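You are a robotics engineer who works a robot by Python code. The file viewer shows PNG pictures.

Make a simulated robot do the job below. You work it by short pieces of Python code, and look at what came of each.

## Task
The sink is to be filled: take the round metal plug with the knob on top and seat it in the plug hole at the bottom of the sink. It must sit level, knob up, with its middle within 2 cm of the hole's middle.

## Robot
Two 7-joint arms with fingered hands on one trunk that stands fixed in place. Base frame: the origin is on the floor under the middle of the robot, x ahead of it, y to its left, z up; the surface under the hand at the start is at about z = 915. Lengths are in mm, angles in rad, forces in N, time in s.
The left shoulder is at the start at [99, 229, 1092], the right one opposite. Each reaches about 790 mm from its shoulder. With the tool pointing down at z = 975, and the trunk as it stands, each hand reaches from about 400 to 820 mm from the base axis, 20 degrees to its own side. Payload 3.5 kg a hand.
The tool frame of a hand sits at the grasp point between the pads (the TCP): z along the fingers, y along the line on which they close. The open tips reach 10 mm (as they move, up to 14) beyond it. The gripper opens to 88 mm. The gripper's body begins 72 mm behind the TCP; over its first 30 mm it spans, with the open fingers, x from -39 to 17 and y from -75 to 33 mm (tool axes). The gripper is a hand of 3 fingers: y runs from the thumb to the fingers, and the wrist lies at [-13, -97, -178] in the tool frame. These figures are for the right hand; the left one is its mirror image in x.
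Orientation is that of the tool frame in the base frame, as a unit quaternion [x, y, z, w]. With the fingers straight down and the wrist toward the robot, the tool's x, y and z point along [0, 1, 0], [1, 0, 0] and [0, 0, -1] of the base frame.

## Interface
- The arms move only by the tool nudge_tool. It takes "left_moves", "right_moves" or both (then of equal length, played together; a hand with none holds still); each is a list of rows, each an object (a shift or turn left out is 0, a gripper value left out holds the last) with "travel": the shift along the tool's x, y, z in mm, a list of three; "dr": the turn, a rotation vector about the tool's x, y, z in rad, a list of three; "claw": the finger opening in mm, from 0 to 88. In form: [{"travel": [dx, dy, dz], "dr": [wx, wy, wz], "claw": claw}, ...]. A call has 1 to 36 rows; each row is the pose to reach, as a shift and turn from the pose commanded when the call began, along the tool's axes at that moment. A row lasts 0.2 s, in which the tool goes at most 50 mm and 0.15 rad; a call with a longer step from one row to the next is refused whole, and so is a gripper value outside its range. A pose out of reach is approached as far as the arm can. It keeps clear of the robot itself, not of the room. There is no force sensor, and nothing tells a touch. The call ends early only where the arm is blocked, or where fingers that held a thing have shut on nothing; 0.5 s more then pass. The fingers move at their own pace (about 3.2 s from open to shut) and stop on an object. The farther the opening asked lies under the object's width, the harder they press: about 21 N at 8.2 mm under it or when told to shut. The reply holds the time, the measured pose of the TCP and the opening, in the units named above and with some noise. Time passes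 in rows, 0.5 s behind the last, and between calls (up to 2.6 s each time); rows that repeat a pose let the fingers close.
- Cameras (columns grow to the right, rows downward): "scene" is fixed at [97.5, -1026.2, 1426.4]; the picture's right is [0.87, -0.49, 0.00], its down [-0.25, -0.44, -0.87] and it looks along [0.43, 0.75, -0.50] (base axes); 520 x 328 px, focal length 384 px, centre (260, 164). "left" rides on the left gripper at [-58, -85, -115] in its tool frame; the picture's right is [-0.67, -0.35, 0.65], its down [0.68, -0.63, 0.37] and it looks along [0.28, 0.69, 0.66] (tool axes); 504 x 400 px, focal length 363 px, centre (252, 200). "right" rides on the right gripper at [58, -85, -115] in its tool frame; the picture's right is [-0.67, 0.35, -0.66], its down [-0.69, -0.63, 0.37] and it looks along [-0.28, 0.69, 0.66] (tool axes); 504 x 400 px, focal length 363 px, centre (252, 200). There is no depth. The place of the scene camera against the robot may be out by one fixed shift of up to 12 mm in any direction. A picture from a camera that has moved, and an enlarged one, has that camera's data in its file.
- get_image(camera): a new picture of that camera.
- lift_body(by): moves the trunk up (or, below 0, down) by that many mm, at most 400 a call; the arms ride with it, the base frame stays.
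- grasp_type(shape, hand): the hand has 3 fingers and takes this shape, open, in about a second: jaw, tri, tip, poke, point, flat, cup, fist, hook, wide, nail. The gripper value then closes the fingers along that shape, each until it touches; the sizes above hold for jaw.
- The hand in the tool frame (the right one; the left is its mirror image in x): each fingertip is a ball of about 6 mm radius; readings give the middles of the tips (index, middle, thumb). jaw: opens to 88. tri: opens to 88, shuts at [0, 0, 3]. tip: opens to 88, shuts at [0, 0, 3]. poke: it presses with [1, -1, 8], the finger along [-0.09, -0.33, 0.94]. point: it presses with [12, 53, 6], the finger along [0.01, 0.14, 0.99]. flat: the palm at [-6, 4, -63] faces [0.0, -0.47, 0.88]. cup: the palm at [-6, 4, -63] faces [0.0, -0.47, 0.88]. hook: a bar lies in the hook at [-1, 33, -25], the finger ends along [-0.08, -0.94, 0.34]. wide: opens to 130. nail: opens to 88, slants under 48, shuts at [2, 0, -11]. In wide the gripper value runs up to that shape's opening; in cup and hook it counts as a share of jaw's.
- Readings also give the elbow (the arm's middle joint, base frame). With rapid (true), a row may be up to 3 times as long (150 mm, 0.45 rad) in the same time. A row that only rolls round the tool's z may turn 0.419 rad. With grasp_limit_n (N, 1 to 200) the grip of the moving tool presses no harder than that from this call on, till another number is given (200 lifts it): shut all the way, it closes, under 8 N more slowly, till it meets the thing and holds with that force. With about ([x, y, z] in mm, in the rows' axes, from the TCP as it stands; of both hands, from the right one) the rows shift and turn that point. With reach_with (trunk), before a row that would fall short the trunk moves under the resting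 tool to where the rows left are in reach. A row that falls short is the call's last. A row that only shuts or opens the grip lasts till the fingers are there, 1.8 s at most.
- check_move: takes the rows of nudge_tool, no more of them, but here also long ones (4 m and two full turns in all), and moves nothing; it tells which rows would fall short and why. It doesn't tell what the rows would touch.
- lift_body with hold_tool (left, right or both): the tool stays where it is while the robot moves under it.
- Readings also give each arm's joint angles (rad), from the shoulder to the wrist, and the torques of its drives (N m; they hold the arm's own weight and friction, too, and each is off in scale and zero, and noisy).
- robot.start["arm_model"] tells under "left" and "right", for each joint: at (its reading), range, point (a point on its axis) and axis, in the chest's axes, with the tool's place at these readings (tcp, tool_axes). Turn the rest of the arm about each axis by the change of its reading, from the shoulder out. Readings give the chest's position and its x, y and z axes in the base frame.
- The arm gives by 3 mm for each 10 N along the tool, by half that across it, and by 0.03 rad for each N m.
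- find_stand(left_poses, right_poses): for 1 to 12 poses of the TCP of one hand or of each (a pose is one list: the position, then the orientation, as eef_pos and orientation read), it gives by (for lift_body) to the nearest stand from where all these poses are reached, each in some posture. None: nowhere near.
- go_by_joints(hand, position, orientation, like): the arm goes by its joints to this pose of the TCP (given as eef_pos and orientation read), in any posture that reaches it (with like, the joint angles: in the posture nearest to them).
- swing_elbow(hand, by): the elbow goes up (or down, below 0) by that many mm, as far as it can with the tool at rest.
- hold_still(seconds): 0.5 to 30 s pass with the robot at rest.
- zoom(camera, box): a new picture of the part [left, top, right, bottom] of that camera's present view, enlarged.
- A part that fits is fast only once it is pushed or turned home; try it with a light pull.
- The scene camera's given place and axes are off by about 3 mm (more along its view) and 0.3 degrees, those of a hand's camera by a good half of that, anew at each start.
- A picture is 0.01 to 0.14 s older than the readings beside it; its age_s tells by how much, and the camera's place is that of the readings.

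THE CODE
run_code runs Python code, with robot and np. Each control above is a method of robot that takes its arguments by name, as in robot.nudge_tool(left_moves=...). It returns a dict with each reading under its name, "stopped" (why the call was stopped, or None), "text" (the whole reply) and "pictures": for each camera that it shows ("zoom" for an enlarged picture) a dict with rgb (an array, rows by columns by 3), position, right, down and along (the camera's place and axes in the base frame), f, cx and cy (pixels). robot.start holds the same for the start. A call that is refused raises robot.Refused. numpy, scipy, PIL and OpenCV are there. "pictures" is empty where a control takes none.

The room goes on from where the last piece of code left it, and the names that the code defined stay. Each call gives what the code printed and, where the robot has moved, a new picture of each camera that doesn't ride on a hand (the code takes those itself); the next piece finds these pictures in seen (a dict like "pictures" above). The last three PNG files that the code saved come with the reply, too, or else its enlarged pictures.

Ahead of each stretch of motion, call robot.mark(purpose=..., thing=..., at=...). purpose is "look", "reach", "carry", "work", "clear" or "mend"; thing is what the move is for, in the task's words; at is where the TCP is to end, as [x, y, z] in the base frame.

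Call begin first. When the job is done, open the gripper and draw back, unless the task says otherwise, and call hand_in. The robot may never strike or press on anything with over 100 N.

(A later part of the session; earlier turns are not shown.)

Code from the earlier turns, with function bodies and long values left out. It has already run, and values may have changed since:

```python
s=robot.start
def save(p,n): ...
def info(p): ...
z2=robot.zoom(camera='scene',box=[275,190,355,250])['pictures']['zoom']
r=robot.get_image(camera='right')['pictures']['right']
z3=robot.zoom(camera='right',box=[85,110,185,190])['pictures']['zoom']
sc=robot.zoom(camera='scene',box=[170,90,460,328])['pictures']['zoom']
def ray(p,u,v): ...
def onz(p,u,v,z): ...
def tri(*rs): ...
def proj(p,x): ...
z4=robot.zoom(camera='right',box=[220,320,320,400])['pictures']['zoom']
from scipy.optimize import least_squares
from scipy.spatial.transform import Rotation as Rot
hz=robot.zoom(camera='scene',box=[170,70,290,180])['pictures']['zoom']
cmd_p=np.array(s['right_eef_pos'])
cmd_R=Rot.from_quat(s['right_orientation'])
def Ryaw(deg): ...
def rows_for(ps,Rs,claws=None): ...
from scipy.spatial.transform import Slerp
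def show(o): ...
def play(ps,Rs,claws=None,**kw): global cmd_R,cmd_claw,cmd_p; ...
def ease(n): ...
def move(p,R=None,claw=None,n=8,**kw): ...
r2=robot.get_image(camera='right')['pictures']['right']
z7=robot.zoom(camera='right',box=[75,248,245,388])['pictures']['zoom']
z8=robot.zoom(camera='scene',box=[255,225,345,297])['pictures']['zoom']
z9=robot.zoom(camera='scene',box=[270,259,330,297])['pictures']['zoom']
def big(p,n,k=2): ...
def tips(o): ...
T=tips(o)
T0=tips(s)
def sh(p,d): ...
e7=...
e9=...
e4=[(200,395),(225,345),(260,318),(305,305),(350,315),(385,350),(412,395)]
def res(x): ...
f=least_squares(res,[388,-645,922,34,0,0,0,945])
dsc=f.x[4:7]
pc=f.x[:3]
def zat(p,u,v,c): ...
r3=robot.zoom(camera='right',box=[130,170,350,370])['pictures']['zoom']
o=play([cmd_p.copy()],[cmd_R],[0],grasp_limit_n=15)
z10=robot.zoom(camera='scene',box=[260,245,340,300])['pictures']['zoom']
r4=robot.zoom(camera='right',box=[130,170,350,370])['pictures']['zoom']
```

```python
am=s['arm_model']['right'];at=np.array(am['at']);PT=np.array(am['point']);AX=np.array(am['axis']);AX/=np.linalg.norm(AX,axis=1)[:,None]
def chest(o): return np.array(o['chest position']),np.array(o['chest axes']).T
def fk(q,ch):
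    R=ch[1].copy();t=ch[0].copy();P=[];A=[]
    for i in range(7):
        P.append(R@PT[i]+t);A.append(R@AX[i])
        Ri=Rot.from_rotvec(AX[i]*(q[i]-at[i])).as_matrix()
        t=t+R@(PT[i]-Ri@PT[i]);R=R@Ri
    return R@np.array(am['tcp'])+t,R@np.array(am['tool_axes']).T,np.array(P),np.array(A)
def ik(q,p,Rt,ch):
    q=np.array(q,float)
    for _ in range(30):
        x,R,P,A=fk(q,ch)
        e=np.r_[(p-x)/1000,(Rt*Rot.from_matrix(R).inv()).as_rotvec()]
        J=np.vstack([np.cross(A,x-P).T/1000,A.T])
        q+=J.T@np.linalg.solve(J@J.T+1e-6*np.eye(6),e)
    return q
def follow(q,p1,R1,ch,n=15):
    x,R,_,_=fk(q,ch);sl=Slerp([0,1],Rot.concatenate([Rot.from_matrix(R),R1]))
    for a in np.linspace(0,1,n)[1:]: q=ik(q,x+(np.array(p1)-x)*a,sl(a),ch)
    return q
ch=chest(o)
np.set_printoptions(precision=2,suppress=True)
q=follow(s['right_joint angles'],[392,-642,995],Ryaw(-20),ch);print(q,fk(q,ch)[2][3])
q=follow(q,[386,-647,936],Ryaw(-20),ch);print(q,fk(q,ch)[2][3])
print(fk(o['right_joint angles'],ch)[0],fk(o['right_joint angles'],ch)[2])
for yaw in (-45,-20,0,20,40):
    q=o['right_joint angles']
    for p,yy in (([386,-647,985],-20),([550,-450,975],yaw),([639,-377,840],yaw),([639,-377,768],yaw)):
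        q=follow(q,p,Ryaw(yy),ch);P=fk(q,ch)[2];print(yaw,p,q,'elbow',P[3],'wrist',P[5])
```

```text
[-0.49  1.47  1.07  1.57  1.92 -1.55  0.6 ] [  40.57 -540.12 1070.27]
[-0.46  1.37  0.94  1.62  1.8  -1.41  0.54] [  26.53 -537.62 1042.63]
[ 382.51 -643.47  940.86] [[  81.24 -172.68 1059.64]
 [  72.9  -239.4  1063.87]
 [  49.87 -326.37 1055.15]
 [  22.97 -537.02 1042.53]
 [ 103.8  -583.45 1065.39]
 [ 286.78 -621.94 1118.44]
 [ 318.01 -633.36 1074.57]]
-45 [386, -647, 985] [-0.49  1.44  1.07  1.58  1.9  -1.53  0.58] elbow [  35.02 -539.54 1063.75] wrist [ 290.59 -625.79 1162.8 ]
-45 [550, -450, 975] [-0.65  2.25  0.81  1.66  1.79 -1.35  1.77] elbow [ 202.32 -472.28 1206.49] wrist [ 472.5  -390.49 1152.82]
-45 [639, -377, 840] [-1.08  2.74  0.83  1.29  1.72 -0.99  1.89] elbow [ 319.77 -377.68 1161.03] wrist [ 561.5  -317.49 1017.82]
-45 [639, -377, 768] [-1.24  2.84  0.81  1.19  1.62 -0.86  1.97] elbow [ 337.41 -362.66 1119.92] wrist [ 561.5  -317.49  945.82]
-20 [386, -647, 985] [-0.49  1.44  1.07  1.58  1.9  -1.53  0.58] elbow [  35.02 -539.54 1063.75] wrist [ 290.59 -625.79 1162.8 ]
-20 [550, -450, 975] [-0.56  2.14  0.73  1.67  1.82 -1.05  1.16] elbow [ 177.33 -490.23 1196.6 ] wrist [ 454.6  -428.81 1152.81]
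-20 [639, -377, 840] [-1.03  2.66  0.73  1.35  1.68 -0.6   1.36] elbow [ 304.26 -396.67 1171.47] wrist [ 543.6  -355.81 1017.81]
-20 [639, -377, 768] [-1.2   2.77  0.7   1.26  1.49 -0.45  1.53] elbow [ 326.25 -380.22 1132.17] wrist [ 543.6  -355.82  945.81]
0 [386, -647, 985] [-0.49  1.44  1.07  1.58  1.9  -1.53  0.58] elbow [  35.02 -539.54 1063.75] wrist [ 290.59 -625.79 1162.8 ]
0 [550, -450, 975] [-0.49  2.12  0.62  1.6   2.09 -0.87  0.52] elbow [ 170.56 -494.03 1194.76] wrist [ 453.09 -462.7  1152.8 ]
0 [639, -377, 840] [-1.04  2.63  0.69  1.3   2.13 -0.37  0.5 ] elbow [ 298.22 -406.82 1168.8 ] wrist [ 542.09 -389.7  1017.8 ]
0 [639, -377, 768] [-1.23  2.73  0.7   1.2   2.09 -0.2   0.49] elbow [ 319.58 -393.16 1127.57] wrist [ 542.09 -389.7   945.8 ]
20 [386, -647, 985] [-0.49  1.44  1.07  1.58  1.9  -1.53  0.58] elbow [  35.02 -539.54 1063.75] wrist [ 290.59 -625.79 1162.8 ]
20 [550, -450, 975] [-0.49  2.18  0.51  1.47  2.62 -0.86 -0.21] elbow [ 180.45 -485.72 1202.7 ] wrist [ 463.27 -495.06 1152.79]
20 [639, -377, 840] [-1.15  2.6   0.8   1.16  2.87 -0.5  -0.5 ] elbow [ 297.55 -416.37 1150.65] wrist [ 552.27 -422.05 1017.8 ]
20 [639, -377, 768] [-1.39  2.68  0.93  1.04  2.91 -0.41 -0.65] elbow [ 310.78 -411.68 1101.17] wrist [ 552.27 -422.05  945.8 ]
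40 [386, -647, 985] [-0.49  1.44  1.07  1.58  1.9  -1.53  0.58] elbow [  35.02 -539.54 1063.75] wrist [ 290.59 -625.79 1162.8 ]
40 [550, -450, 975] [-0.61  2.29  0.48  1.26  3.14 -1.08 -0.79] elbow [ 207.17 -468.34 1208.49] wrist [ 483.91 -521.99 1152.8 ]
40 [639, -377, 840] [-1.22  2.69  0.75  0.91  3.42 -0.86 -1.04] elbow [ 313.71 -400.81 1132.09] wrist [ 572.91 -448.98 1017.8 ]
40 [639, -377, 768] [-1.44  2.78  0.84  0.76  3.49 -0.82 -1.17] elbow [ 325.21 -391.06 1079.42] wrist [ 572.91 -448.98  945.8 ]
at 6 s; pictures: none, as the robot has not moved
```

```python
lim=np.array(am['range'])
q=o['right_joint angles']
for p in ([386,-647,985],[550,-450,975],[639,-377,840],[639,-377,768]): q=follow(q,p,Ryaw(-20),ch)
for sg in (1,-1):
    qq=q.copy();prev=None
    for k in range(16):
        x,R,P,A=fk(qq,ch);J=np.vstack([np.cross(A,x-P).T/1000,A.T]);nv=np.linalg.svd(J)[2][-1]
        nv=nv*sg if prev is None else nv*np.sign(nv@prev);prev=nv
        qq=ik(qq+0.15*nv,np.array([639,-377,768]),Ryaw(-20),ch)
        if k%2: print(sg,qq,fk(qq,ch)[2][3],np.all((qq>lim[:,0])&(qq<lim[:,1])))
from scipy.interpolate import make_interp_spline,BSpline
def bsp(C,n):
    C=np.array(C,float);k=min(3,len(C)-1);m=len(C)
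    kn=np.r_[[0]*k,np.linspace(0,1,m-k+1),[1]*k];S=BSpline(kn,C,k)(np.linspace(0,1,600))
    L=np.r_[0,np.cumsum(np.linalg.norm(np.diff(S,axis=0),axis=1))]
    return np.array([[np.interp(a*L[-1],L,S[:,j]) for j in range(3)] for a in ease(n)])
path=bsp([cmd_p,[386,-647.5,975],[420,-595,992],[520,-470,985],[590,-408,910],[622,-385,850]],18)
print(path,np.linalg.norm(np.diff(path,axis=0),axis=1).max())
print(robot.check_move(right_moves=rows_for(list(path)+[[639,-377,800],[639,-377,760]],[cmd_R]*20))['text'])
sc2=sh(sc,dsc)
for uv in [(120,160),(135,172),(335,203),(355,195),(352,68),(185,52)]: print(uv,onz(sc2,*uv,917))
```

```text
1 [-1.31  2.7   0.93  1.25  1.43 -0.57  1.5 ] [ 316.74 -400.53 1116.39] False
1 [-1.44  2.65  1.16  1.25  1.37 -0.69  1.46] [ 307.85 -415.88 1098.72] False
1 [-1.58  2.63  1.39  1.24  1.32 -0.79  1.42] [ 299.61 -427.   1079.86] False
1 [-1.72  2.62  1.63  1.24  1.26 -0.89  1.38] [ 291.89 -434.49 1059.9 ] False
1 [-1.86  2.64  1.87  1.24  1.2  -0.98  1.34] [ 284.53 -438.58 1038.53] False
1 [-1.99  2.67  2.1   1.25  1.14 -1.07  1.29] [ 277.48 -438.98 1015.32] False
1 [-2.12  2.74  2.33  1.25  1.07 -1.17  1.23] [ 270.89 -434.83  989.99] False
1 [-2.22  2.82  2.56  1.26  0.99 -1.26  1.15] [ 265.2  -424.86  962.9 ] False
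-1 [-1.11  2.87  0.49  1.26  1.57 -0.31  1.54] [ 336.03 -354.78 1144.51] False
-1 [-1.06  2.97  0.3   1.27  1.7  -0.17  1.51] [ 344.75 -327.31 1151.27] False
-1 [-1.04  3.04  0.19  1.27  1.89 -0.09  1.37] [ 349.43 -310.03 1152.62] False
-1 [-1.03  3.07  0.15  1.27  2.11 -0.06  1.17] [ 351.2  -302.91 1152.58] False
-1 [-1.03  3.08  0.13  1.27  2.33 -0.04  0.97] [ 352.05 -299.35 1152.42] False
-1 [-1.03  3.09  0.11  1.27  2.54 -0.04  0.76] [ 352.58 -297.08 1152.28] False
-1 [-1.03  3.1   0.1   1.27  2.76 -0.03  0.55] [ 352.96 -295.4  1152.15] False
-1 [-1.03  3.1   0.1   1.27  2.97 -0.03  0.34] [ 353.28 -293.98 1152.02] False
[[ 386.06 -647.41  939.84]
 [ 386.97 -646.01  950.63]
 [ 391.32 -639.47  965.72]
 [ 401.71 -624.23  978.17]
 [ 416.74 -602.93  984.58]
 [ 434.73 -578.51  987.24]
 [ 454.95 -552.3   987.46]
 [ 476.83 -525.3   984.53]
 [ 499.64 -498.63  977.69]
 [ 522.51 -473.56  966.43]
 [ 544.37 -451.26  950.93]
 [ 564.26 -432.37  932.42]
 [ 581.54 -417.01  912.61]
 [ 595.86 -405.03  893.25]
 [ 607.12 -396.11  875.97]
 [ 615.27 -389.92  862.21]
 [ 620.28 -386.24  853.2 ]
 [ 622.   -385.    850.  ]] 35.75690875278705
every row is in reach
right fingertips at the last pose, as now bent (base frame): [[649.0, -375.0, 759.0], [647.0, -389.0, 759.0], [625.0, -371.0, 760.0]]
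(120, 160) [ 341.77 -382.65  917.  ]
(135, 172) [ 349.44 -422.79  917.  ]
(335, 203) [ 567.55 -628.97  917.  ]
(355, 195) [ 605.29 -630.21  917.  ]
(352, 68) [ 905.56 -322.37  917.  ]
(185, 52) [635.41 -75.67 917.  ]
at 6 s; pictures: scene
```

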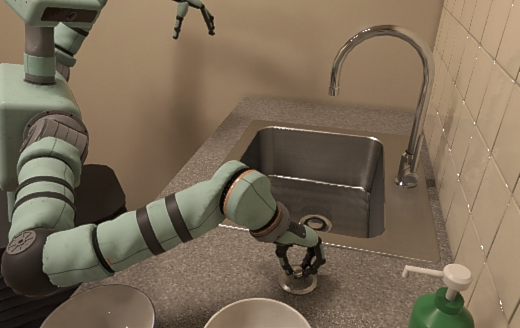

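```python
c=robot.check_move(right_moves=rows_for(list(path)+[[639,-377,800],[639,-377,760]],[cmd_R]*20));print({k:v for k,v in c.items() if k not in('pictures',)})
print(robot.find_stand(right_poses=[[639,-377,765]+cmd_R.as_quat().tolist()])['text'])
def ikl(q,p,Rt,ch,w=0.0):
    q0=np.array(q,float)
    def rs(q):
        x,R,_,_=fk(q,ch);return np.r_[(p-x)/1000,0.3*(Rt*Rot.from_matrix(R).inv()).as_rotvec(),0.003*(q-q0)]
    f=least_squares(rs,np.clip(q0,lim[:,0]+.031,lim[:,1]-.031),bounds=(lim[:,0]+.03,lim[:,1]-.03));return f.x,np.linalg.norm(f.fun[:6])*1000
q=o['right_joint angles']
for p in list(path)+[[630,-380,825],[639,-377,800],[639,-377,768]]:
    q,e=ikl(q,np.array(p),cmd_R,ch);print(np.round(p),q,round(e,1),fk(q,ch)[2][3])
```

```text
{'stopped': None, 'text': 'every row is in reach\nright fingertips at the last pose, as now bent (base frame): [[649.0, -375.0, 759.0], [647.0, -389.0, 759.0], [625.0, -371.0, 760.0]]', 'every row is in reach': '', 'right fingertips at the last pose, as now bent (base frame)': [[649.0, -375.0, 759.0], [647.0, -389.0, 759.0], [625.0, -371.0, 760.0]]}
by: -100.0
[ 386. -647.  940.] [-0.46  1.38  0.95  1.62  1.81 -1.42  0.54] 0.0 [  27.33 -537.84 1043.99]
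[ 387. -646.  951.] [-0.47  1.39  0.98  1.61  1.83 -1.44  0.55] 0.0 [  29.28 -538.41 1048.98]
[ 391. -639.  966.] [-0.48  1.42  1.01  1.62  1.86 -1.48  0.59] 0.0 [  33.47 -539.28 1057.16]
[ 402. -624.  978.] [-0.49  1.46  1.02  1.64  1.87 -1.49  0.66] 0.0 [  40.35 -540.15 1067.15]
[ 417. -603.  985.] [-0.49  1.51  1.    1.68  1.86 -1.48  0.74] 0.0 [  49.72 -540.7  1078.07]
[ 435. -579.  987.] [-0.49  1.57  0.97  1.72  1.85 -1.45  0.82] 0.0 [  62.12 -540.49 1091.23]
[ 455. -552.  987.] [-0.49  1.65  0.93  1.75  1.83 -1.4   0.91] 0.0 [  78.1  -538.66 1107.81]
[ 477. -525.  985.] [-0.5   1.75  0.88  1.76  1.81 -1.33  0.99] 0.0 [  97.7  -533.98 1128.01]
[ 500. -499.  978.] [-0.53  1.86  0.83  1.76  1.79 -1.23  1.07] 0.0 [ 120.92 -525.14 1150.66]
[ 523. -474.  966.] [-0.58  1.99  0.79  1.74  1.76 -1.12  1.13] 0.0 [ 147.34 -511.78 1172.04]
[ 544. -451.  951.] [-0.65  2.12  0.77  1.71  1.73 -1.01  1.2 ] 0.0 [ 175.4  -495.33 1187.69]
[ 564. -432.  932.] [-0.73  2.23  0.77  1.67  1.7  -0.91  1.25] 0.0 [ 202.8  -477.96 1195.78]
[ 582. -417.  913.] [-0.8   2.33  0.77  1.62  1.67 -0.83  1.3 ] 0.0 [ 227.55 -461.42 1197.18]
[ 596. -405.  893.] [-0.87  2.41  0.77  1.57  1.65 -0.77  1.34] 0.0 [ 248.45 -446.77 1193.94]
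[ 607. -396.  876.] [-0.93  2.48  0.77  1.52  1.63 -0.72  1.37] 0.0 [ 264.93 -434.67 1188.29]
[ 615. -390.  862.] [-0.97  2.53  0.78  1.48  1.61 -0.69  1.39] 0.0 [ 276.8  -425.56 1182.34]
[ 620. -386.  853.] [-1.04  2.54  0.85  1.45  1.58 -0.71  1.4 ] 0.0 [ 281.83 -425.57 1171.88]
[ 622. -385.  850.] [-1.08  2.54  0.89  1.44  1.57 -0.72  1.41] 0.0 [ 283.12 -426.57 1166.91]
[ 630 -380  825] [-1.12  2.54  0.9   1.46  1.47 -0.68  1.48] 14.8 [ 284.43 -428.6  1159.16]
[ 639 -377  800] [-1.12  2.54  0.85  1.49  1.37 -0.61  1.56] 35.1 [ 284.01 -429.51 1158.17]
[ 639 -377  768] [-1.12  2.54  0.78  1.53  1.23 -0.55  1.69] 53.6 [ 283.36 -430.79 1156.9 ]
at 6 s; pictures: scene
```

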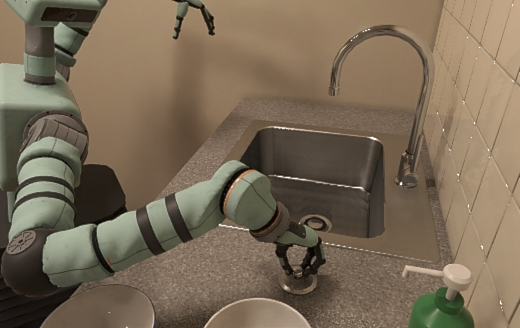

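```python
for yaw in (-45,-30,-20,0,20):
    for z in (850,800,765):
        print(yaw,z,robot.find_stand(right_poses=[[639,-377,z]+Ryaw(yaw).as_quat().tolist()])['text'],end=' | ')
    print()
print(robot.find_stand(right_poses=[cmd_p.tolist()+cmd_R.as_quat().tolist()])['text'])
for q0 in ([1.56,1.1,-1.75,1.24,1.32,-0.79,1.42],[0.9,.9,-.6,1.24,1.,-1.2,1.15],[0.6,.5,-.1,1.24,.5,-1.2,.7]):
    q,e=ikl(q0,np.array([639,-377,765]),cmd_R,ch);print(q,e,fk(q,ch)[2][3])
for zz in (740,700,660,620,580):
    print(zz,robot.check_move(right_moves=rows_for(list(path)+[[639,-377,800],[639,-377,zz]],[cmd_R]*20))['text'])
```

```text
-45 850 by: -100.0 | -45 800 by: -100.0 | -45 765 by: -100.0 | 
-30 850 by: -100.0 | -30 800 by: -100.0 | -30 765 by: -100.0 | 
-20 850 by: -100.0 | -20 800 by: -100.0 | -20 765 by: -100.0 | 
0 850 by: -100.0 | 0 800 by: -100.0 | 0 765 by: -100.0 | 
20 850 by: -100.0 | 20 800 by: -100.0 | 20 765 by: -100.0 | 
by: 0.0
[ 1.57  1.24 -1.75  1.48  1.2  -0.85  1.59] 0.036724063754081354 [ 313.66 -453.07 1085.01]
[ 0.88  1.01 -0.57  1.46  1.06 -1.38  1.27] 0.02424608701411578 [ 273.51 -453.85  944.18]
[ 0.76  0.52  0.1   1.45  0.73 -1.67  0.89] 0.042998793358054135 [ 272.13 -361.9   848.8 ]
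740 every row is in reach
right fingertips at the last pose, as now bent (base frame): [[649.0, -375.0, 739.0], [647.0, -389.0, 739.0], [625.0, -371.0, 740.0]]
700 every row is in reach
right fingertips at the last pose, as now bent (base frame): [[649.0, -375.0, 699.0], [647.0, -389.0, 699.0], [625.0, -371.0, 700.0]]
660 every row is in reach
right fingertips at the last pose, as now bent (base frame): [[649.0, -375.0, 659.0], [647.0, -389.0, 659.0], [625.0, -371.0, 660.0]]
620 every row is in reach
right fingertips at the last pose, as now bent (base frame): [[649.0, -375.0, 619.0], [647.0, -389.0, 619.0], [625.0, -372.0, 620.0]]
580 every row is in reach
right fingertips at the last pose, as now bent (base frame): [[649.0, -375.0, 579.0], [647.0, -389.0, 579.0], [625.0, -372.0, 580.0]]
at 6 s; pictures: scene
```

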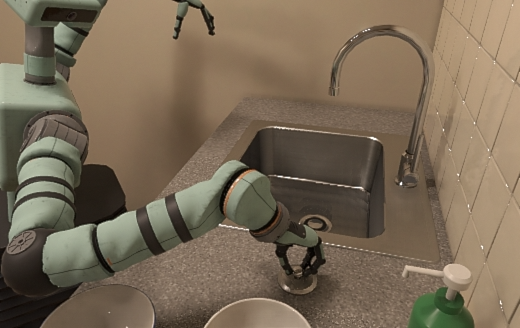

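```python
robot.mark(purpose='carry',thing='the round metal plug with the knob',at=[639,-377,770])
path=bsp([cmd_p,[386,-647.5,975],[420,-595,990],[510,-485,982],[560,-440,935]],14)
print(path,np.linalg.norm(np.diff(path,axis=0),axis=1).max())
o=play(list(path),[cmd_R]*len(path))
r5=robot.get_image(camera='right')['pictures']['right'];big(r5,'r5.png')
r6=robot.zoom(camera='right',box=[130,170,350,370])['pictures']['zoom'];big(r6,'r6.png')
u,v=proj(sh(s['pictures']['scene'],dsc),cmd_p-[0,0,10])
z11=robot.zoom(camera='scene',box=[int(u-45),int(v-30),int(u+45),int(v+30)])['pictures']['zoom'];big(z11,'z11.png')
```

```text
[[ 386.08 -647.38  940.48]
 [ 387.36 -645.43  952.77]
 [ 393.37 -636.54  968.47]
 [ 406.06 -618.42  978.9 ]
 [ 422.75 -595.55  983.24]
 [ 441.71 -570.61  984.54]
 [ 462.04 -545.    983.67]
 [ 482.85 -520.07  979.9 ]
 [ 503.09 -497.11  973.09]
 [ 521.63 -477.26  963.91]
 [ 537.39 -461.31  953.72]
 [ 549.51 -449.65  944.31]
 [ 557.26 -442.48  937.54]
 [ 560.   -440.    935.  ]] 32.704468898188054
stopped stopped in row 12 (right hand): the held thing left the tool; the commanded pose is now the measured one t 8.8
  right_eef_pos [540.1, -457.0, 950.0]
  right_orientation [0.82, 0.573, -0.001, -0.001]
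  right_gripper_width 0.1
  right_fingertips [[5.4, 4.0, 4.3], [-9.3, 4.1, 4.4], [-1.3, -6.3, 3.1]]
  right_joint angles [-0.567, 2.084, 0.705, 1.744, 1.735, -1.028, 1.197]
  right_joint torques [7.03, 4.45, 6.13, -2.08, -0.22, 0.25, -0.04]
  right_elbow [166.4, -499.8, 1185.9]
  chest position [46.6, -1.0, 1068.4]
at 10 s; pictures: scene, r5.png, r6.png, z11.png
```

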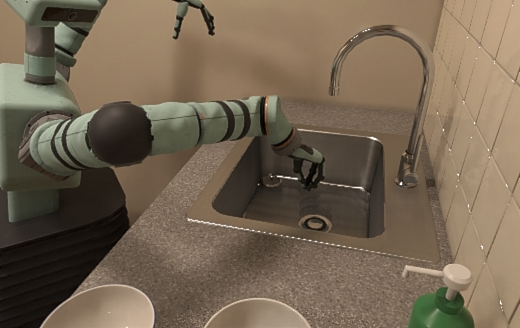

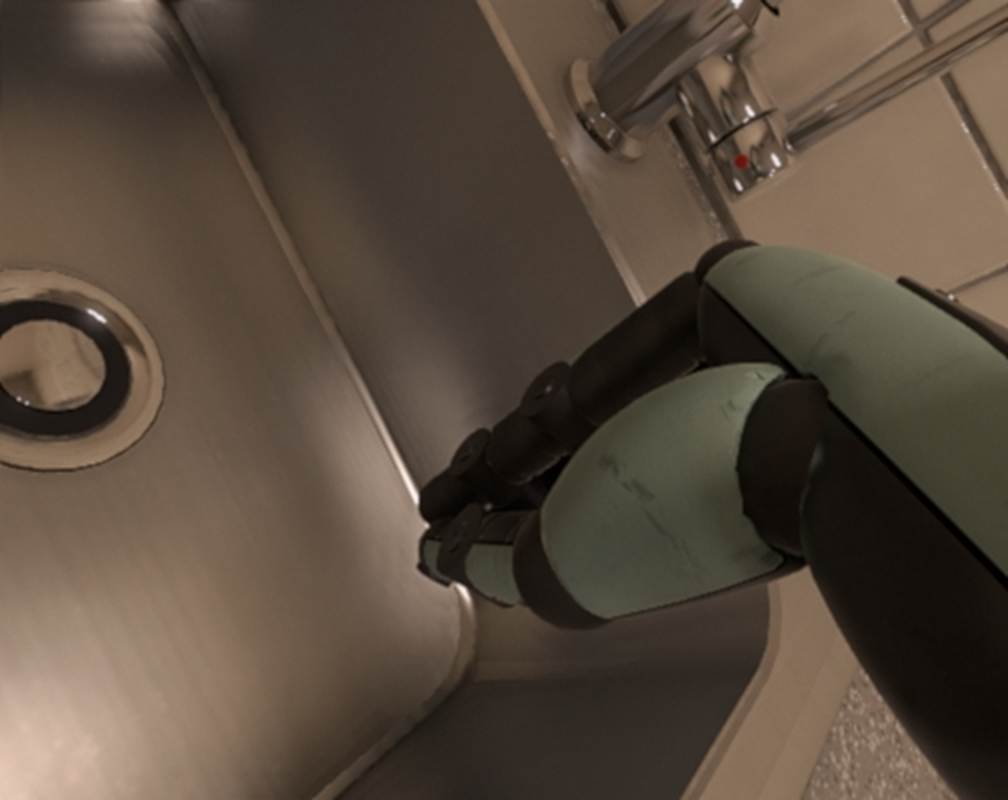

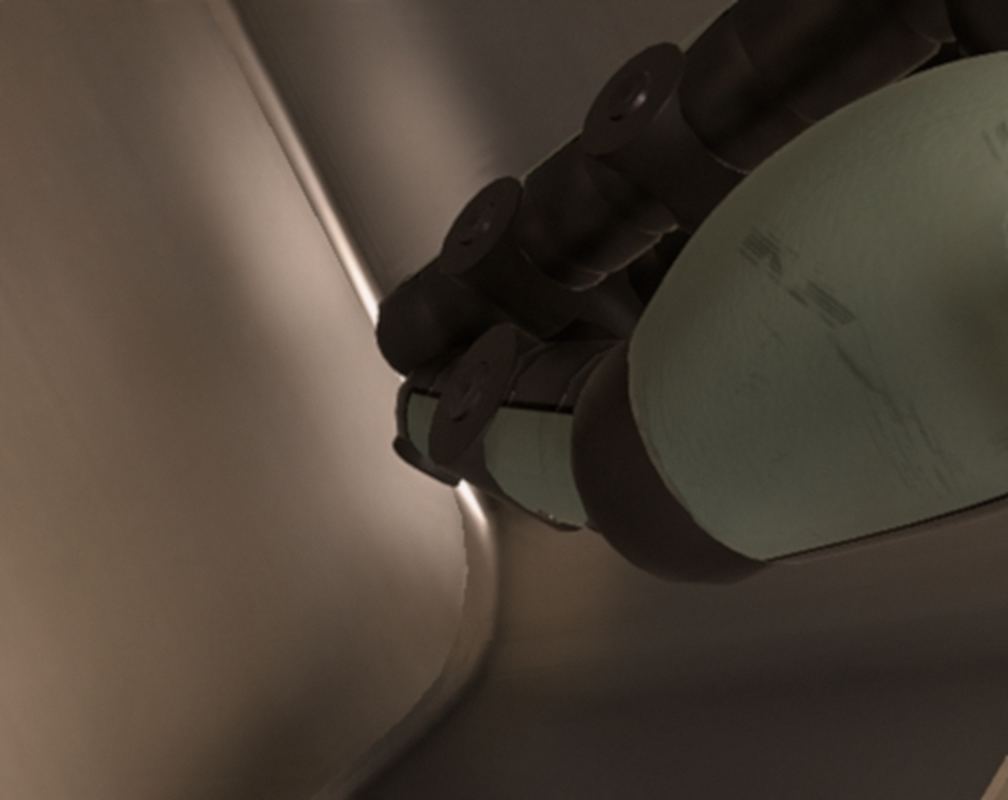

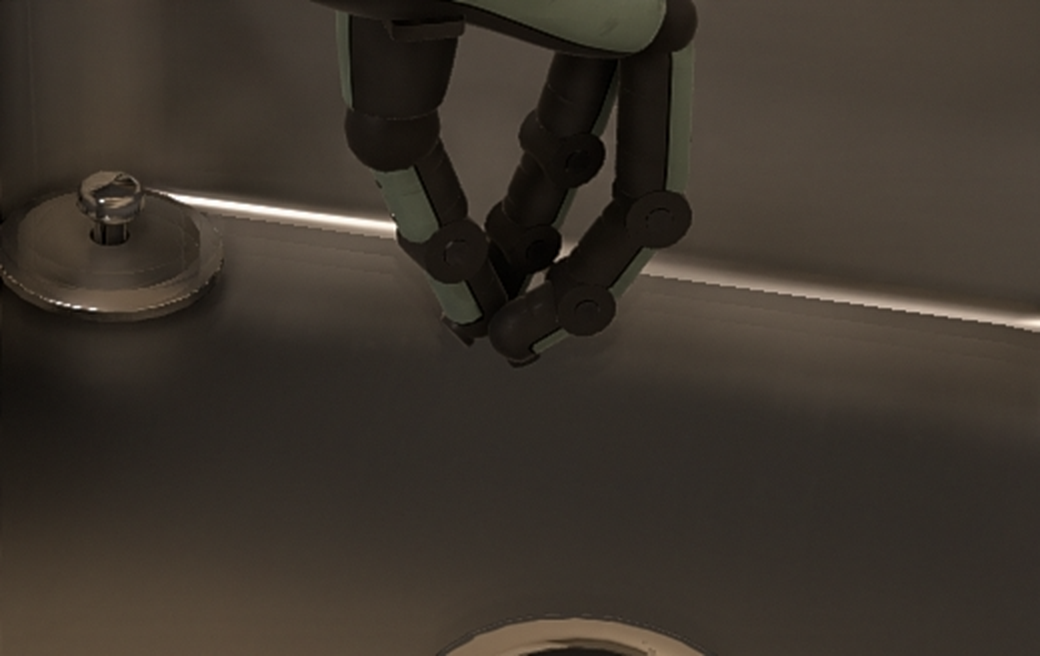

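```python
print(o['text'])
cmd_p=np.array(o['right_eef_pos']);cmd_R=Rot.from_quat(o['right_orientation'])
z12=robot.zoom(camera='scene',box=[240,160,305,201])['pictures']['zoom'];big(z12,'z12.png');print(info(z12))
z13=robot.zoom(camera='scene',box=[200,110,400,245])['pictures']['zoom'];big(z13,'z13.png');print(info(z13))
l2=robot.get_image(camera='left')['pictures']['left'];big(l2,'l2.png');print(info(l2))
```

```text
time: 8.8
left_eef_pos: [459.3, -46.2, 1210.2]
left_orientation: [0.707, 0.707, -0.001, -0.001]
left_gripper_width: 87.7
left_shape: jaw
left_fingertips: [[-5.2, 48.5, 2.4], [9.4, 49.8, 3.4], [0.0, -49.9, 0.9]]
left_joint angles: [2.655, 0.698, -1.456, 1.471, 2.433, -1.951, 1.977]
left_joint torques: [9.14, 3.68, 3.96, -3.14, -0.34, -0.3, 0.03]
left_elbow: [293.2, 240.6, 1325.0]
right_eef_pos: [540.1, -457.0, 950.0]
right_orientation: [0.82, 0.573, -0.001, -0.001]
right_gripper_width: 0.1
right_shape: jaw
right_fingertips: [[5.4, 4.0, 4.3], [-9.3, 4.1, 4.4], [-1.3, -6.3, 3.1]]
right_joint angles: [-0.567, 2.084, 0.705, 1.744, 1.735, -1.028, 1.197]
right_joint torques: [7.03, 4.45, 6.13, -2.08, -0.22, 0.25, -0.04]
right_elbow: [166.4, -499.8, 1185.9]
right joints allow a turn about the tool's z of: [1.571, -1.047]
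trunk travel left (down, up): [-151.0, 304.0]
chest position: [46.6, -1.0, 1068.4]
chest axes: [[0.9696, 0.0002, -0.2447], [0.0001, 1.0, 0.0012], [0.2447, -0.0012, 0.9696]]
stopped in row 12 (right hand): the held thing left the tool; the commanded pose is now the measured one
{'position': [97.5, -1026.2, 1426.4], 'right': [0.8703, -0.4926, 0.0], 'down': [-0.2465, -0.4355, -0.8658], 'along': [0.4265, 0.7534, -0.5004], 'f': 3075.5, 'cx': 160.0, 'cy': 32.0, 'age_s': 0.107, 'rgb': (328, 520, 3)}
{'position': [97.5, -1026.2, 1426.4], 'right': [0.8703, -0.4926, 0.0], 'down': [-0.2465, -0.4355, -0.8658], 'along': [0.4265, 0.7534, -0.5004], 'f': 934.0, 'cx': 162.8, 'cy': 131.2, 'age_s': 0.107, 'rgb': (328, 520, 3)}
{'position': [375.3, -104.4, 1324.4], 'right': [-0.3495, -0.6676, -0.6575], 'down': [-0.6307, 0.6865, -0.3618], 'along': [0.6928, 0.2883, -0.661], 'f': 362.8, 'cx': 252.0, 'cy': 200.0, 'age_s': 0.094, 'rgb': (400, 504, 3)}
at 10 s; pictures: z12.png, z13.png, l2.png
```

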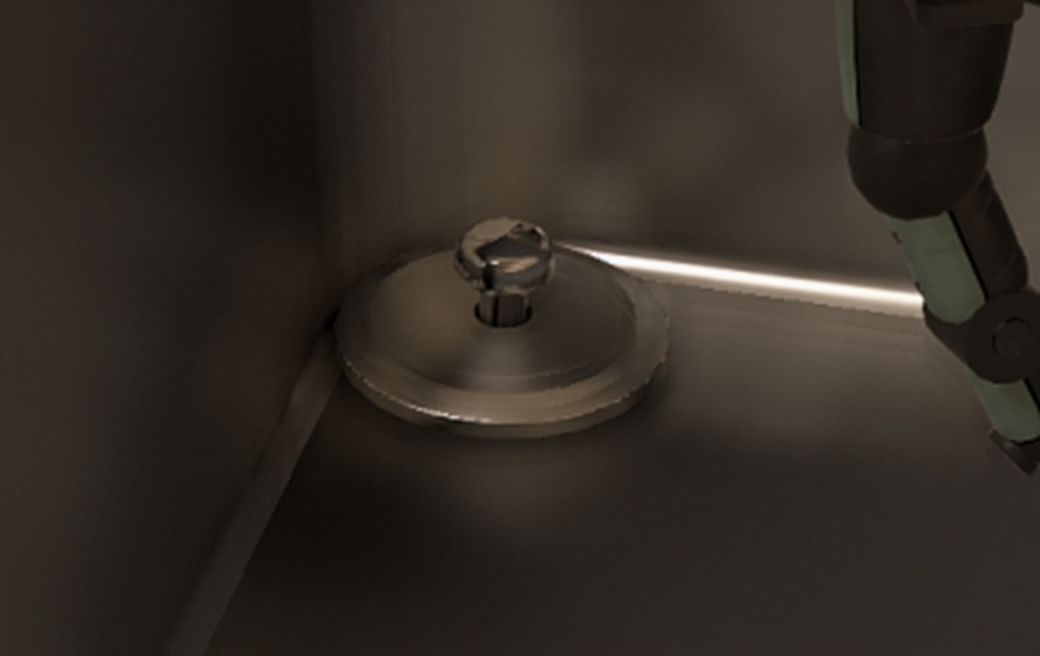

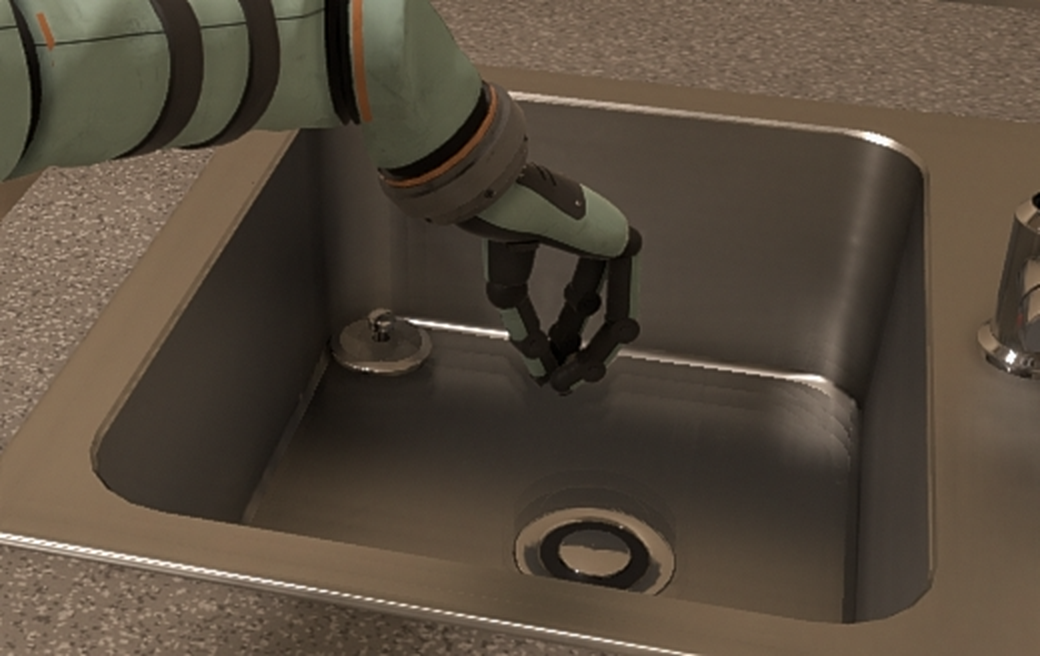

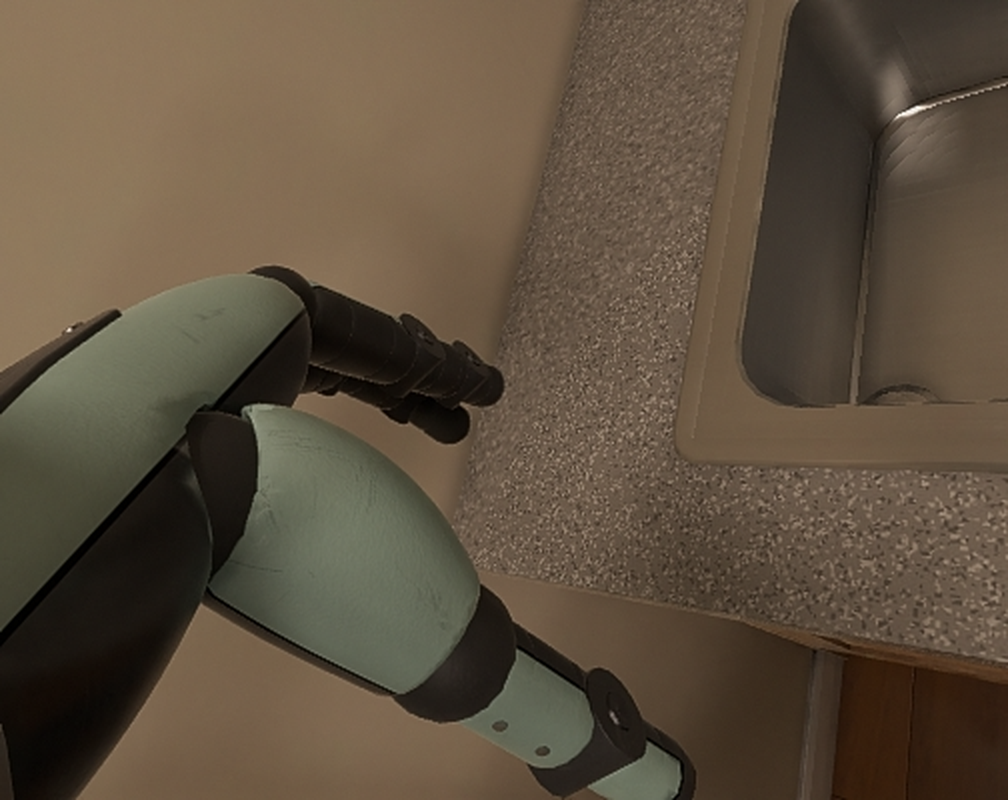

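```python
np.set_printoptions(precision=1,suppress=True)
l3=robot.zoom(camera='left',box=[360,130,504,244])['pictures']['zoom'];big(l3,'l3.png')
r7=robot.zoom(camera='right',box=[0,120,160,247])['pictures']['zoom'];big(r7,'r7.png')
big(r,'r0.png')
Z13=sh(z13,dsc);Z12=sh(z12,dsc)
for z in (914,918):
    print('rim',z)
    print(' scene left edge',[onz(Z13,u/2,v/2,z) for u,v in [(520,98),(850,135)]])
    print(' scene back',[onz(Z13,u/2,v/2,z) for u,v in [(927,180),(932,570)]])
    print(' scene right',[onz(Z13,u/2,v/2,z) for u,v in [(170,510),(840,622)]])
    print(' scene front',[onz(Z13,u/2,v/2,z) for u,v in [(97,445),(298,132)]])
    print(' left cam left edge',[onz(l2,u/2,v/2,z) for u,v in [(741,350),(788,25)]],'front',[onz(l2,u/2,v/2,z) for u,v in [(810,406),(1005,402)]])
for z in (750,755,760,765):
    print('floor',z,[onz(Z13,u/2,v/2,z) for u,v in [(420,326),(800,379),(245,523),(325,358)]],'L',[onz(l2,u/2,v/2,z) for u,v in [(856,400),(873,170)]])
    a,b=onz(Z12,336/2,330/2,z),onz(Z12,670/2,336/2,z);print('  plug dia',np.linalg.norm(a-b),(a+b)/2)
```

```text
rim 914
 scene left edge [array([ 736.2, -146.1,  914. ]), array([ 882.1, -290.2,  914. ])]
 scene back [array([ 879.3, -357.3,  914. ]), array([ 619.5, -619.1,  914. ])]
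 scene right [array([ 357.6, -423.6,  914. ]), array([ 562.8, -624.7,  914. ])]
 scene front [array([ 349.2, -362.6,  914. ]), array([ 589. , -119.5,  914. ])]
 left cam left edge [array([675.4, -93.3, 914. ]), array([ 870.2, -288.3,  914. ])] front [array([610.8, -99. , 914. ]), array([ 540.7, -167.2,  914. ])]
rim 918
 scene left edge [array([ 731.2, -153.1,  918. ]), array([ 875.8, -296. ,  918. ])]
 scene back [array([ 873. , -362.6,  918. ]), array([ 615.4, -622.3,  918. ])]
 scene right [array([ 355.5, -428.4,  918. ]), array([ 559. , -627.9,  918. ])]
 scene front [array([ 347.2, -367.8,  918. ]), array([ 585.1, -126.7,  918. ])]
 left cam left edge [array([672.5, -93.4, 918. ]), array([ 865.4, -286.5,  918. ])] front [array([608.5, -99. , 918. ]), array([ 539.1, -166.6,  918. ])]
floor 750 [array([ 677.7, -127.1,  750. ]), array([ 857.4, -303.2,  750. ]), array([ 475.7, -259.6,  750. ]), array([ 602.1, -130. ,  750. ])] L [array([ 682. , -125.2,  750. ]), array([ 841.6, -279.7,  750. ])]
  plug dia 67.61341173728914 [ 643.1 -133.6  750. ]
floor 755 [array([ 673.3, -133.8,  755. ]), array([ 851.7, -308.6,  755. ]), array([ 472.9, -265.3,  755. ]), array([ 598.3, -136.7,  755. ])] L [array([ 679.3, -125.1,  755. ]), array([ 837.6, -278.2,  755. ])]
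  plug dia 67.109144917799 [ 639.  -140.3  755. ]
floor 760 [array([ 669. , -140.5,  760. ]), array([ 846., -314.,  760.]), array([ 470. , -271.1,  760. ]), array([ 594.5, -143.4,  760. ])] L [array([ 676.7, -124.9,  760. ]), array([ 833.5, -276.7,  760. ])]
  plug dia 66.60487809830886 [ 634.9 -147.   760. ]
floor 765 [array([ 664.6, -147.3,  765. ]), array([ 840.3, -319.5,  765. ]), array([ 467.2, -276.8,  765. ]), array([ 590.7, -150.2,  765. ])] L [array([ 674. , -124.7,  765. ]), array([ 829.4, -275.1,  765. ])]
  plug dia 66.10061127881866 [ 630.8 -153.7  765. ]
at 10 s; pictures: l3.png, r7.png, r0.png
```

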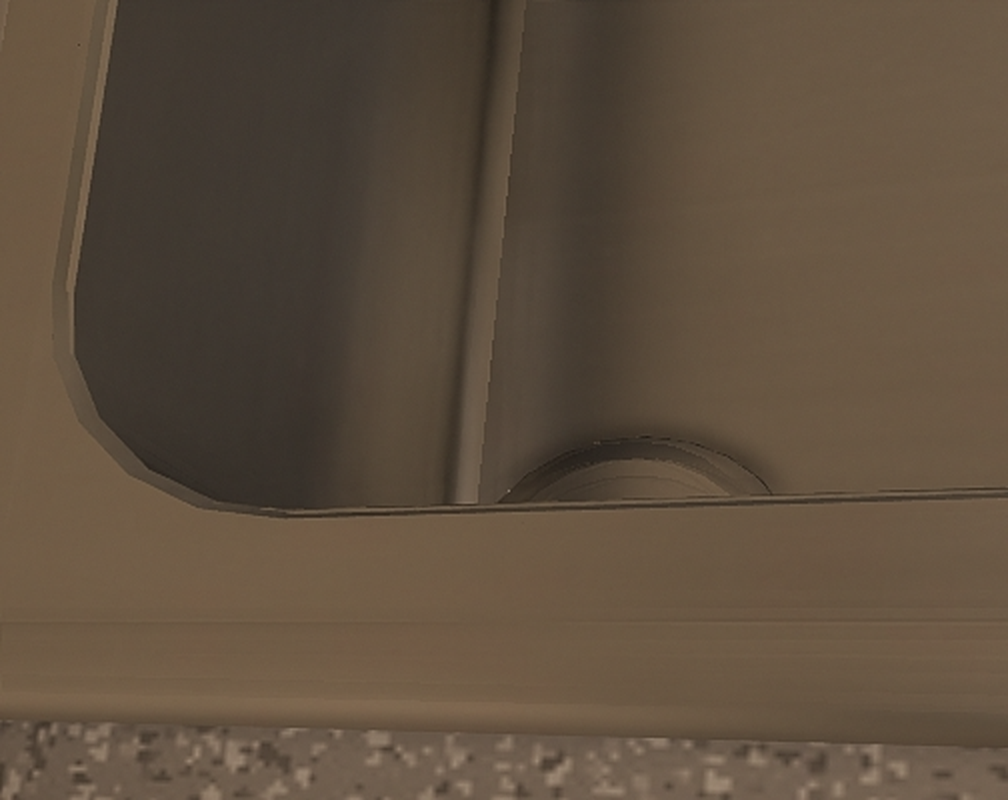

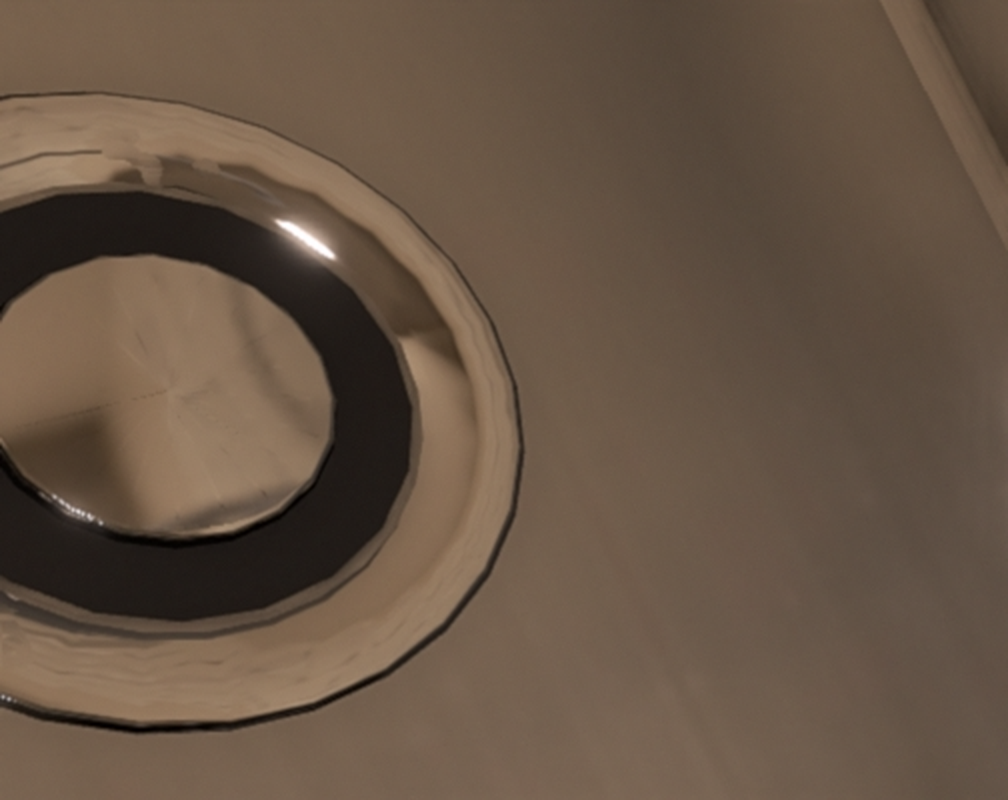

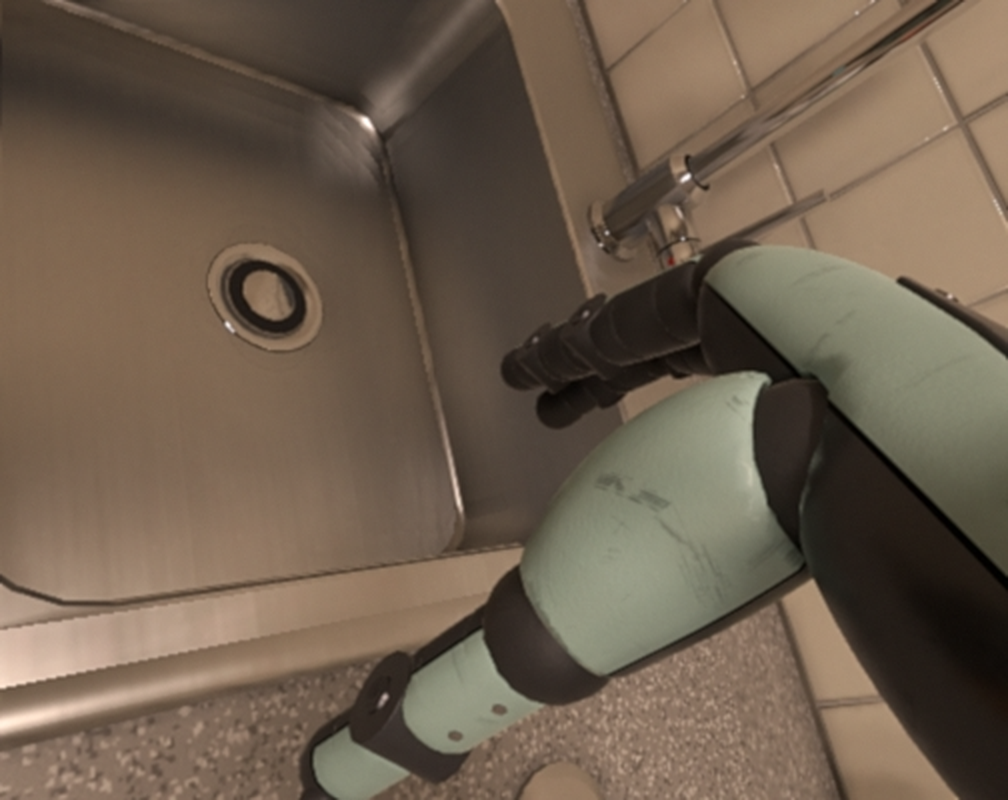

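```python
eh7=[(20,95),(95,92),(180,102),(265,127),(335,162),(400,210),(455,265),(495,325),(516,385),(523,445),(516,510),(492,570),(447,630),(385,675),(315,708),(230,727),(140,730),(55,720)]
eh3=[(195,56),(240,62),(290,88),(340,130),(375,185),(386,235),(372,285),(335,318),(285,331),(235,324),(180,295),(130,245),(100,185),(96,140),(112,95),(150,66)]
eh2=[(171,187),(180,160),(210,141),(250,134),(295,141),(330,160),(353,192),(347,216)]
def resh(x):
    out=[]
    for p,E,k in ((r7,eh7,2),(z3,eh3,1),(sh(z2,dsc),eh2,1)):
        for u,v in E: out.append(np.linalg.norm((onz(p,u/k,v/k,x[2])-x[:3])[:2])-x[3])
    return out
fh=least_squares(resh,[639,-377,745,42]);print('drain',fh.x,fh.fun)
hole=fh.x[:3]
print('cap centre',tri(ray(r7,172/2,392/2),ray(z3,250,187),ray(sh(z2,dsc),264,181)))
for nm,E in (('dark',[(140,192),(300,250),(412,420),(335,570),(190,620)]),('cap',[(140,254),(270,297),(333,410),(290,505),(170,538)]),('lip',[(90,151),(330,215),(477,430)])):
    for z in (hole[2],hole[2]-4): print(nm,round(z),np.array([np.linalg.norm((onz(r7,u/2,v/2,z)-hole)[:2]) for u,v in E]))
e12=[(336,330),(346,363),(385,397),(440,417),(505,423),(570,416),(625,392),(660,358),(669,325),(655,290),(610,260),(410,257),(360,288)]
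e3=[(503,497),(540,467),(590,444),(645,436),(700,445),(745,466),(771,490)]
def onpl(p,u,v,c,n):
    oo,d=ray(p,u,v);return oo+d*((c-oo)@n)/(d@n)
def resp(x):
    c=x[:3];n=np.array([x[3],x[4],1]);n/=np.linalg.norm(n);out=[]
    for p,E in ((Z12,e12),(l3,e3)):
        for u,v in E: out.append(np.linalg.norm(onpl(p,u/2,v/2,c,n)-c)-34.1)
    for h,uv in ((22.6,(505,238)),(4,(503,312))):
        oo,dd=ray(Z12,uv[0]/2,uv[1]/2);out+=list(np.cross(c+n*h-oo,dd))
    return out
fp=least_squares(resp,[643,-134,750,0,0]);print('plug',fp.x[:3],fp.x[3:]*57.3,fp.fun)
```

```text
drain [ 640.9 -377.9  744.    45.6] [ 1.2  1.3  1.4  1.4  1.1  0.8  0.9  1.   0.7  0.4  0.4  0.3  0.3 -0.1
 -0.1 -0.3 -0.4 -0.2  0.7  0.8 -0.6 -0.4  0.4  0.9  0.6  0.1  0.1  0.
 -0.9 -1.4 -0.9 -0.5  0.2  0.2  2.7  1.6 -0.4 -1.7 -3.  -3.9 -2.3 -2.2]
cap centre (array([ 639.8, -377.8,  748.6]), [np.float64(0.9787529344003199), np.float64(0.23306138613044294), np.float64(0.7520210050494379)])
dark 744 [31.8 31.2 31.  30.2 30.4]
dark 740 [34.  33.6 32.3 29.9 29. ]
cap 744 [22.3 22.3 20.8 20.  18.9]
cap 740 [24.3 24.6 22.1 19.8 17.4]
lip 744 [37.8 38.7 39.7]
lip 740 [39.9 41.1 41.1]
plug [ 643.6 -132.3  749.7] [-1.   0.5] [-0.4 -0.5 -0.2  0.  -0.   0.3 -0.5 -0.6 -0.2  0.7  0.8 -0.1 -0.8 -1.1
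 -1.  -0.6 -0.3 -0.2  0.1  0.1 -0.6 -0.1 -0.6  0.2 -0.3 -0.2]
at 10 s; pictures: none, as the robot has not moved
```

```python
def totool(p,uv,pos,R,x0):
    n=R.apply([1,0,0]);X=onpl(p,uv[0],uv[1],np.array(pos)+n*x0,n);return R.inv().apply(X-np.array(pos))
Rc=Rot.from_quat(o['right_orientation']);pos=o['right_eef_pos']
for nm,uv,x0 in [('mid dip',(592,372),-15),('mid pip',(624,331),-15),('mid mcp',(628,243),-12),('mid tip',(563,382),-9),('idx pip',(585,301),0),('idx dip',(567,336),0),('thumb tip',(545,371),0),('thumb ip',(533,345),-5),('thumb mcp',(508,290),0),('thumb base',(508,245),0),('palm back',(580,182),-5),('palm back2',(530,165),-8),('flange l',(380,183),-13),('flange r',(500,86),-13),('flange low l',(420,220),-13),('flange low r',(527,130),-13),('wrist top',(440,10),-13)]:
    print(nm,totool(Z13,(uv[0]/2,uv[1]/2),pos,Rc,x0))
R0=Rot.from_quat(s['right_orientation'])
for nm,uv,x0 in [('mid dip',(347,219),-15),('mid pip',(345,186),-15),('mid mcp',(309,144),-12),('thumb ip',(195,241),-5),('thumb mcp',(203,192),0),('thumb base',(212,150),0)]:
    print('open',nm,totool(sh(hz,dsc),uv,s['right_eef_pos'],R0,x0))
z14=robot.zoom(camera='scene',box=[200,80,350,200])['pictures']['zoom'];big(z14,'z14.png')
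z15=robot.zoom(camera='scene',box=[0,60,300,260])['pictures']['zoom'];big(z15,'z15.png')
ch=chest(o);x,R,P,A=fk(o['right_joint angles'],ch);print(x,P,[proj(sh(z14,dsc),p)*2 for p in P[3:]]);print((P-x)@R)
```

```text
mid dip [-15.   11.3  -5.2]
mid pip [-15.   24.6 -25.7]
mid mcp [-12.   23.6 -69.3]
mid tip [-9.   0.1  3. ]
idx pip [ -0.   10.3 -33.8]
idx dip [  0.    3.2 -15.9]
thumb tip [-0.  -6.   2.2]
thumb ip [ -5.  -14.1 -15.9]
thumb mcp [ -0.  -25.9 -43. ]
thumb base [  0.  -27.1 -66.2]
palm back [ -5.    1.9 -97.5]
palm back2 [  -8.   -21.8 -109.2]
flange l [ -13.   -87.6 -108.6]
flange r [ -13.   -38.2 -149.3]
flange low l [-13.  -70.  -89.4]
flange low r [ -13.   -25.5 -128.3]
wrist top [ -13.   -64.6 -184.4]
open mid dip [-15.   49.8 -11.9]
open mid pip [-15.   48.4 -35.2]
open mid mcp [-12.   25.3 -67. ]
open thumb ip [ -5.  -48.8 -17.3]
open thumb mcp [  0.  -39.6 -45.5]
open thumb base [  0.  -32.2 -70.9]
[ 536.9 -454.3  954.3] [[  82.5 -172.1 1060.2]
 [  72.9 -238.5 1065.7]
 [  92.8 -318.2 1103.5]
 [ 167.6 -499.  1187.1]
 [ 262.9 -494.2 1177.1]
 [ 441.7 -432.5 1132.2]
 [ 472.8 -444.  1088.2]] [array([-315.7,  276.8]), array([ 29.7, 232.2]), array([463.7, 186. ]), array([552.1, 292. ])]
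[[ 109.2 -523.6 -106.1]
 [  43.4 -509.9 -111.4]
 [ -24.7 -463.8 -149. ]
 [-169.2 -331.7 -232.2]
 [-132.  -243.8 -222.3]
 [ -12.7  -96.9 -177.8]
 [ -12.7  -63.8 -133.9]]
at 10 s; pictures: z14.png, z15.png
```

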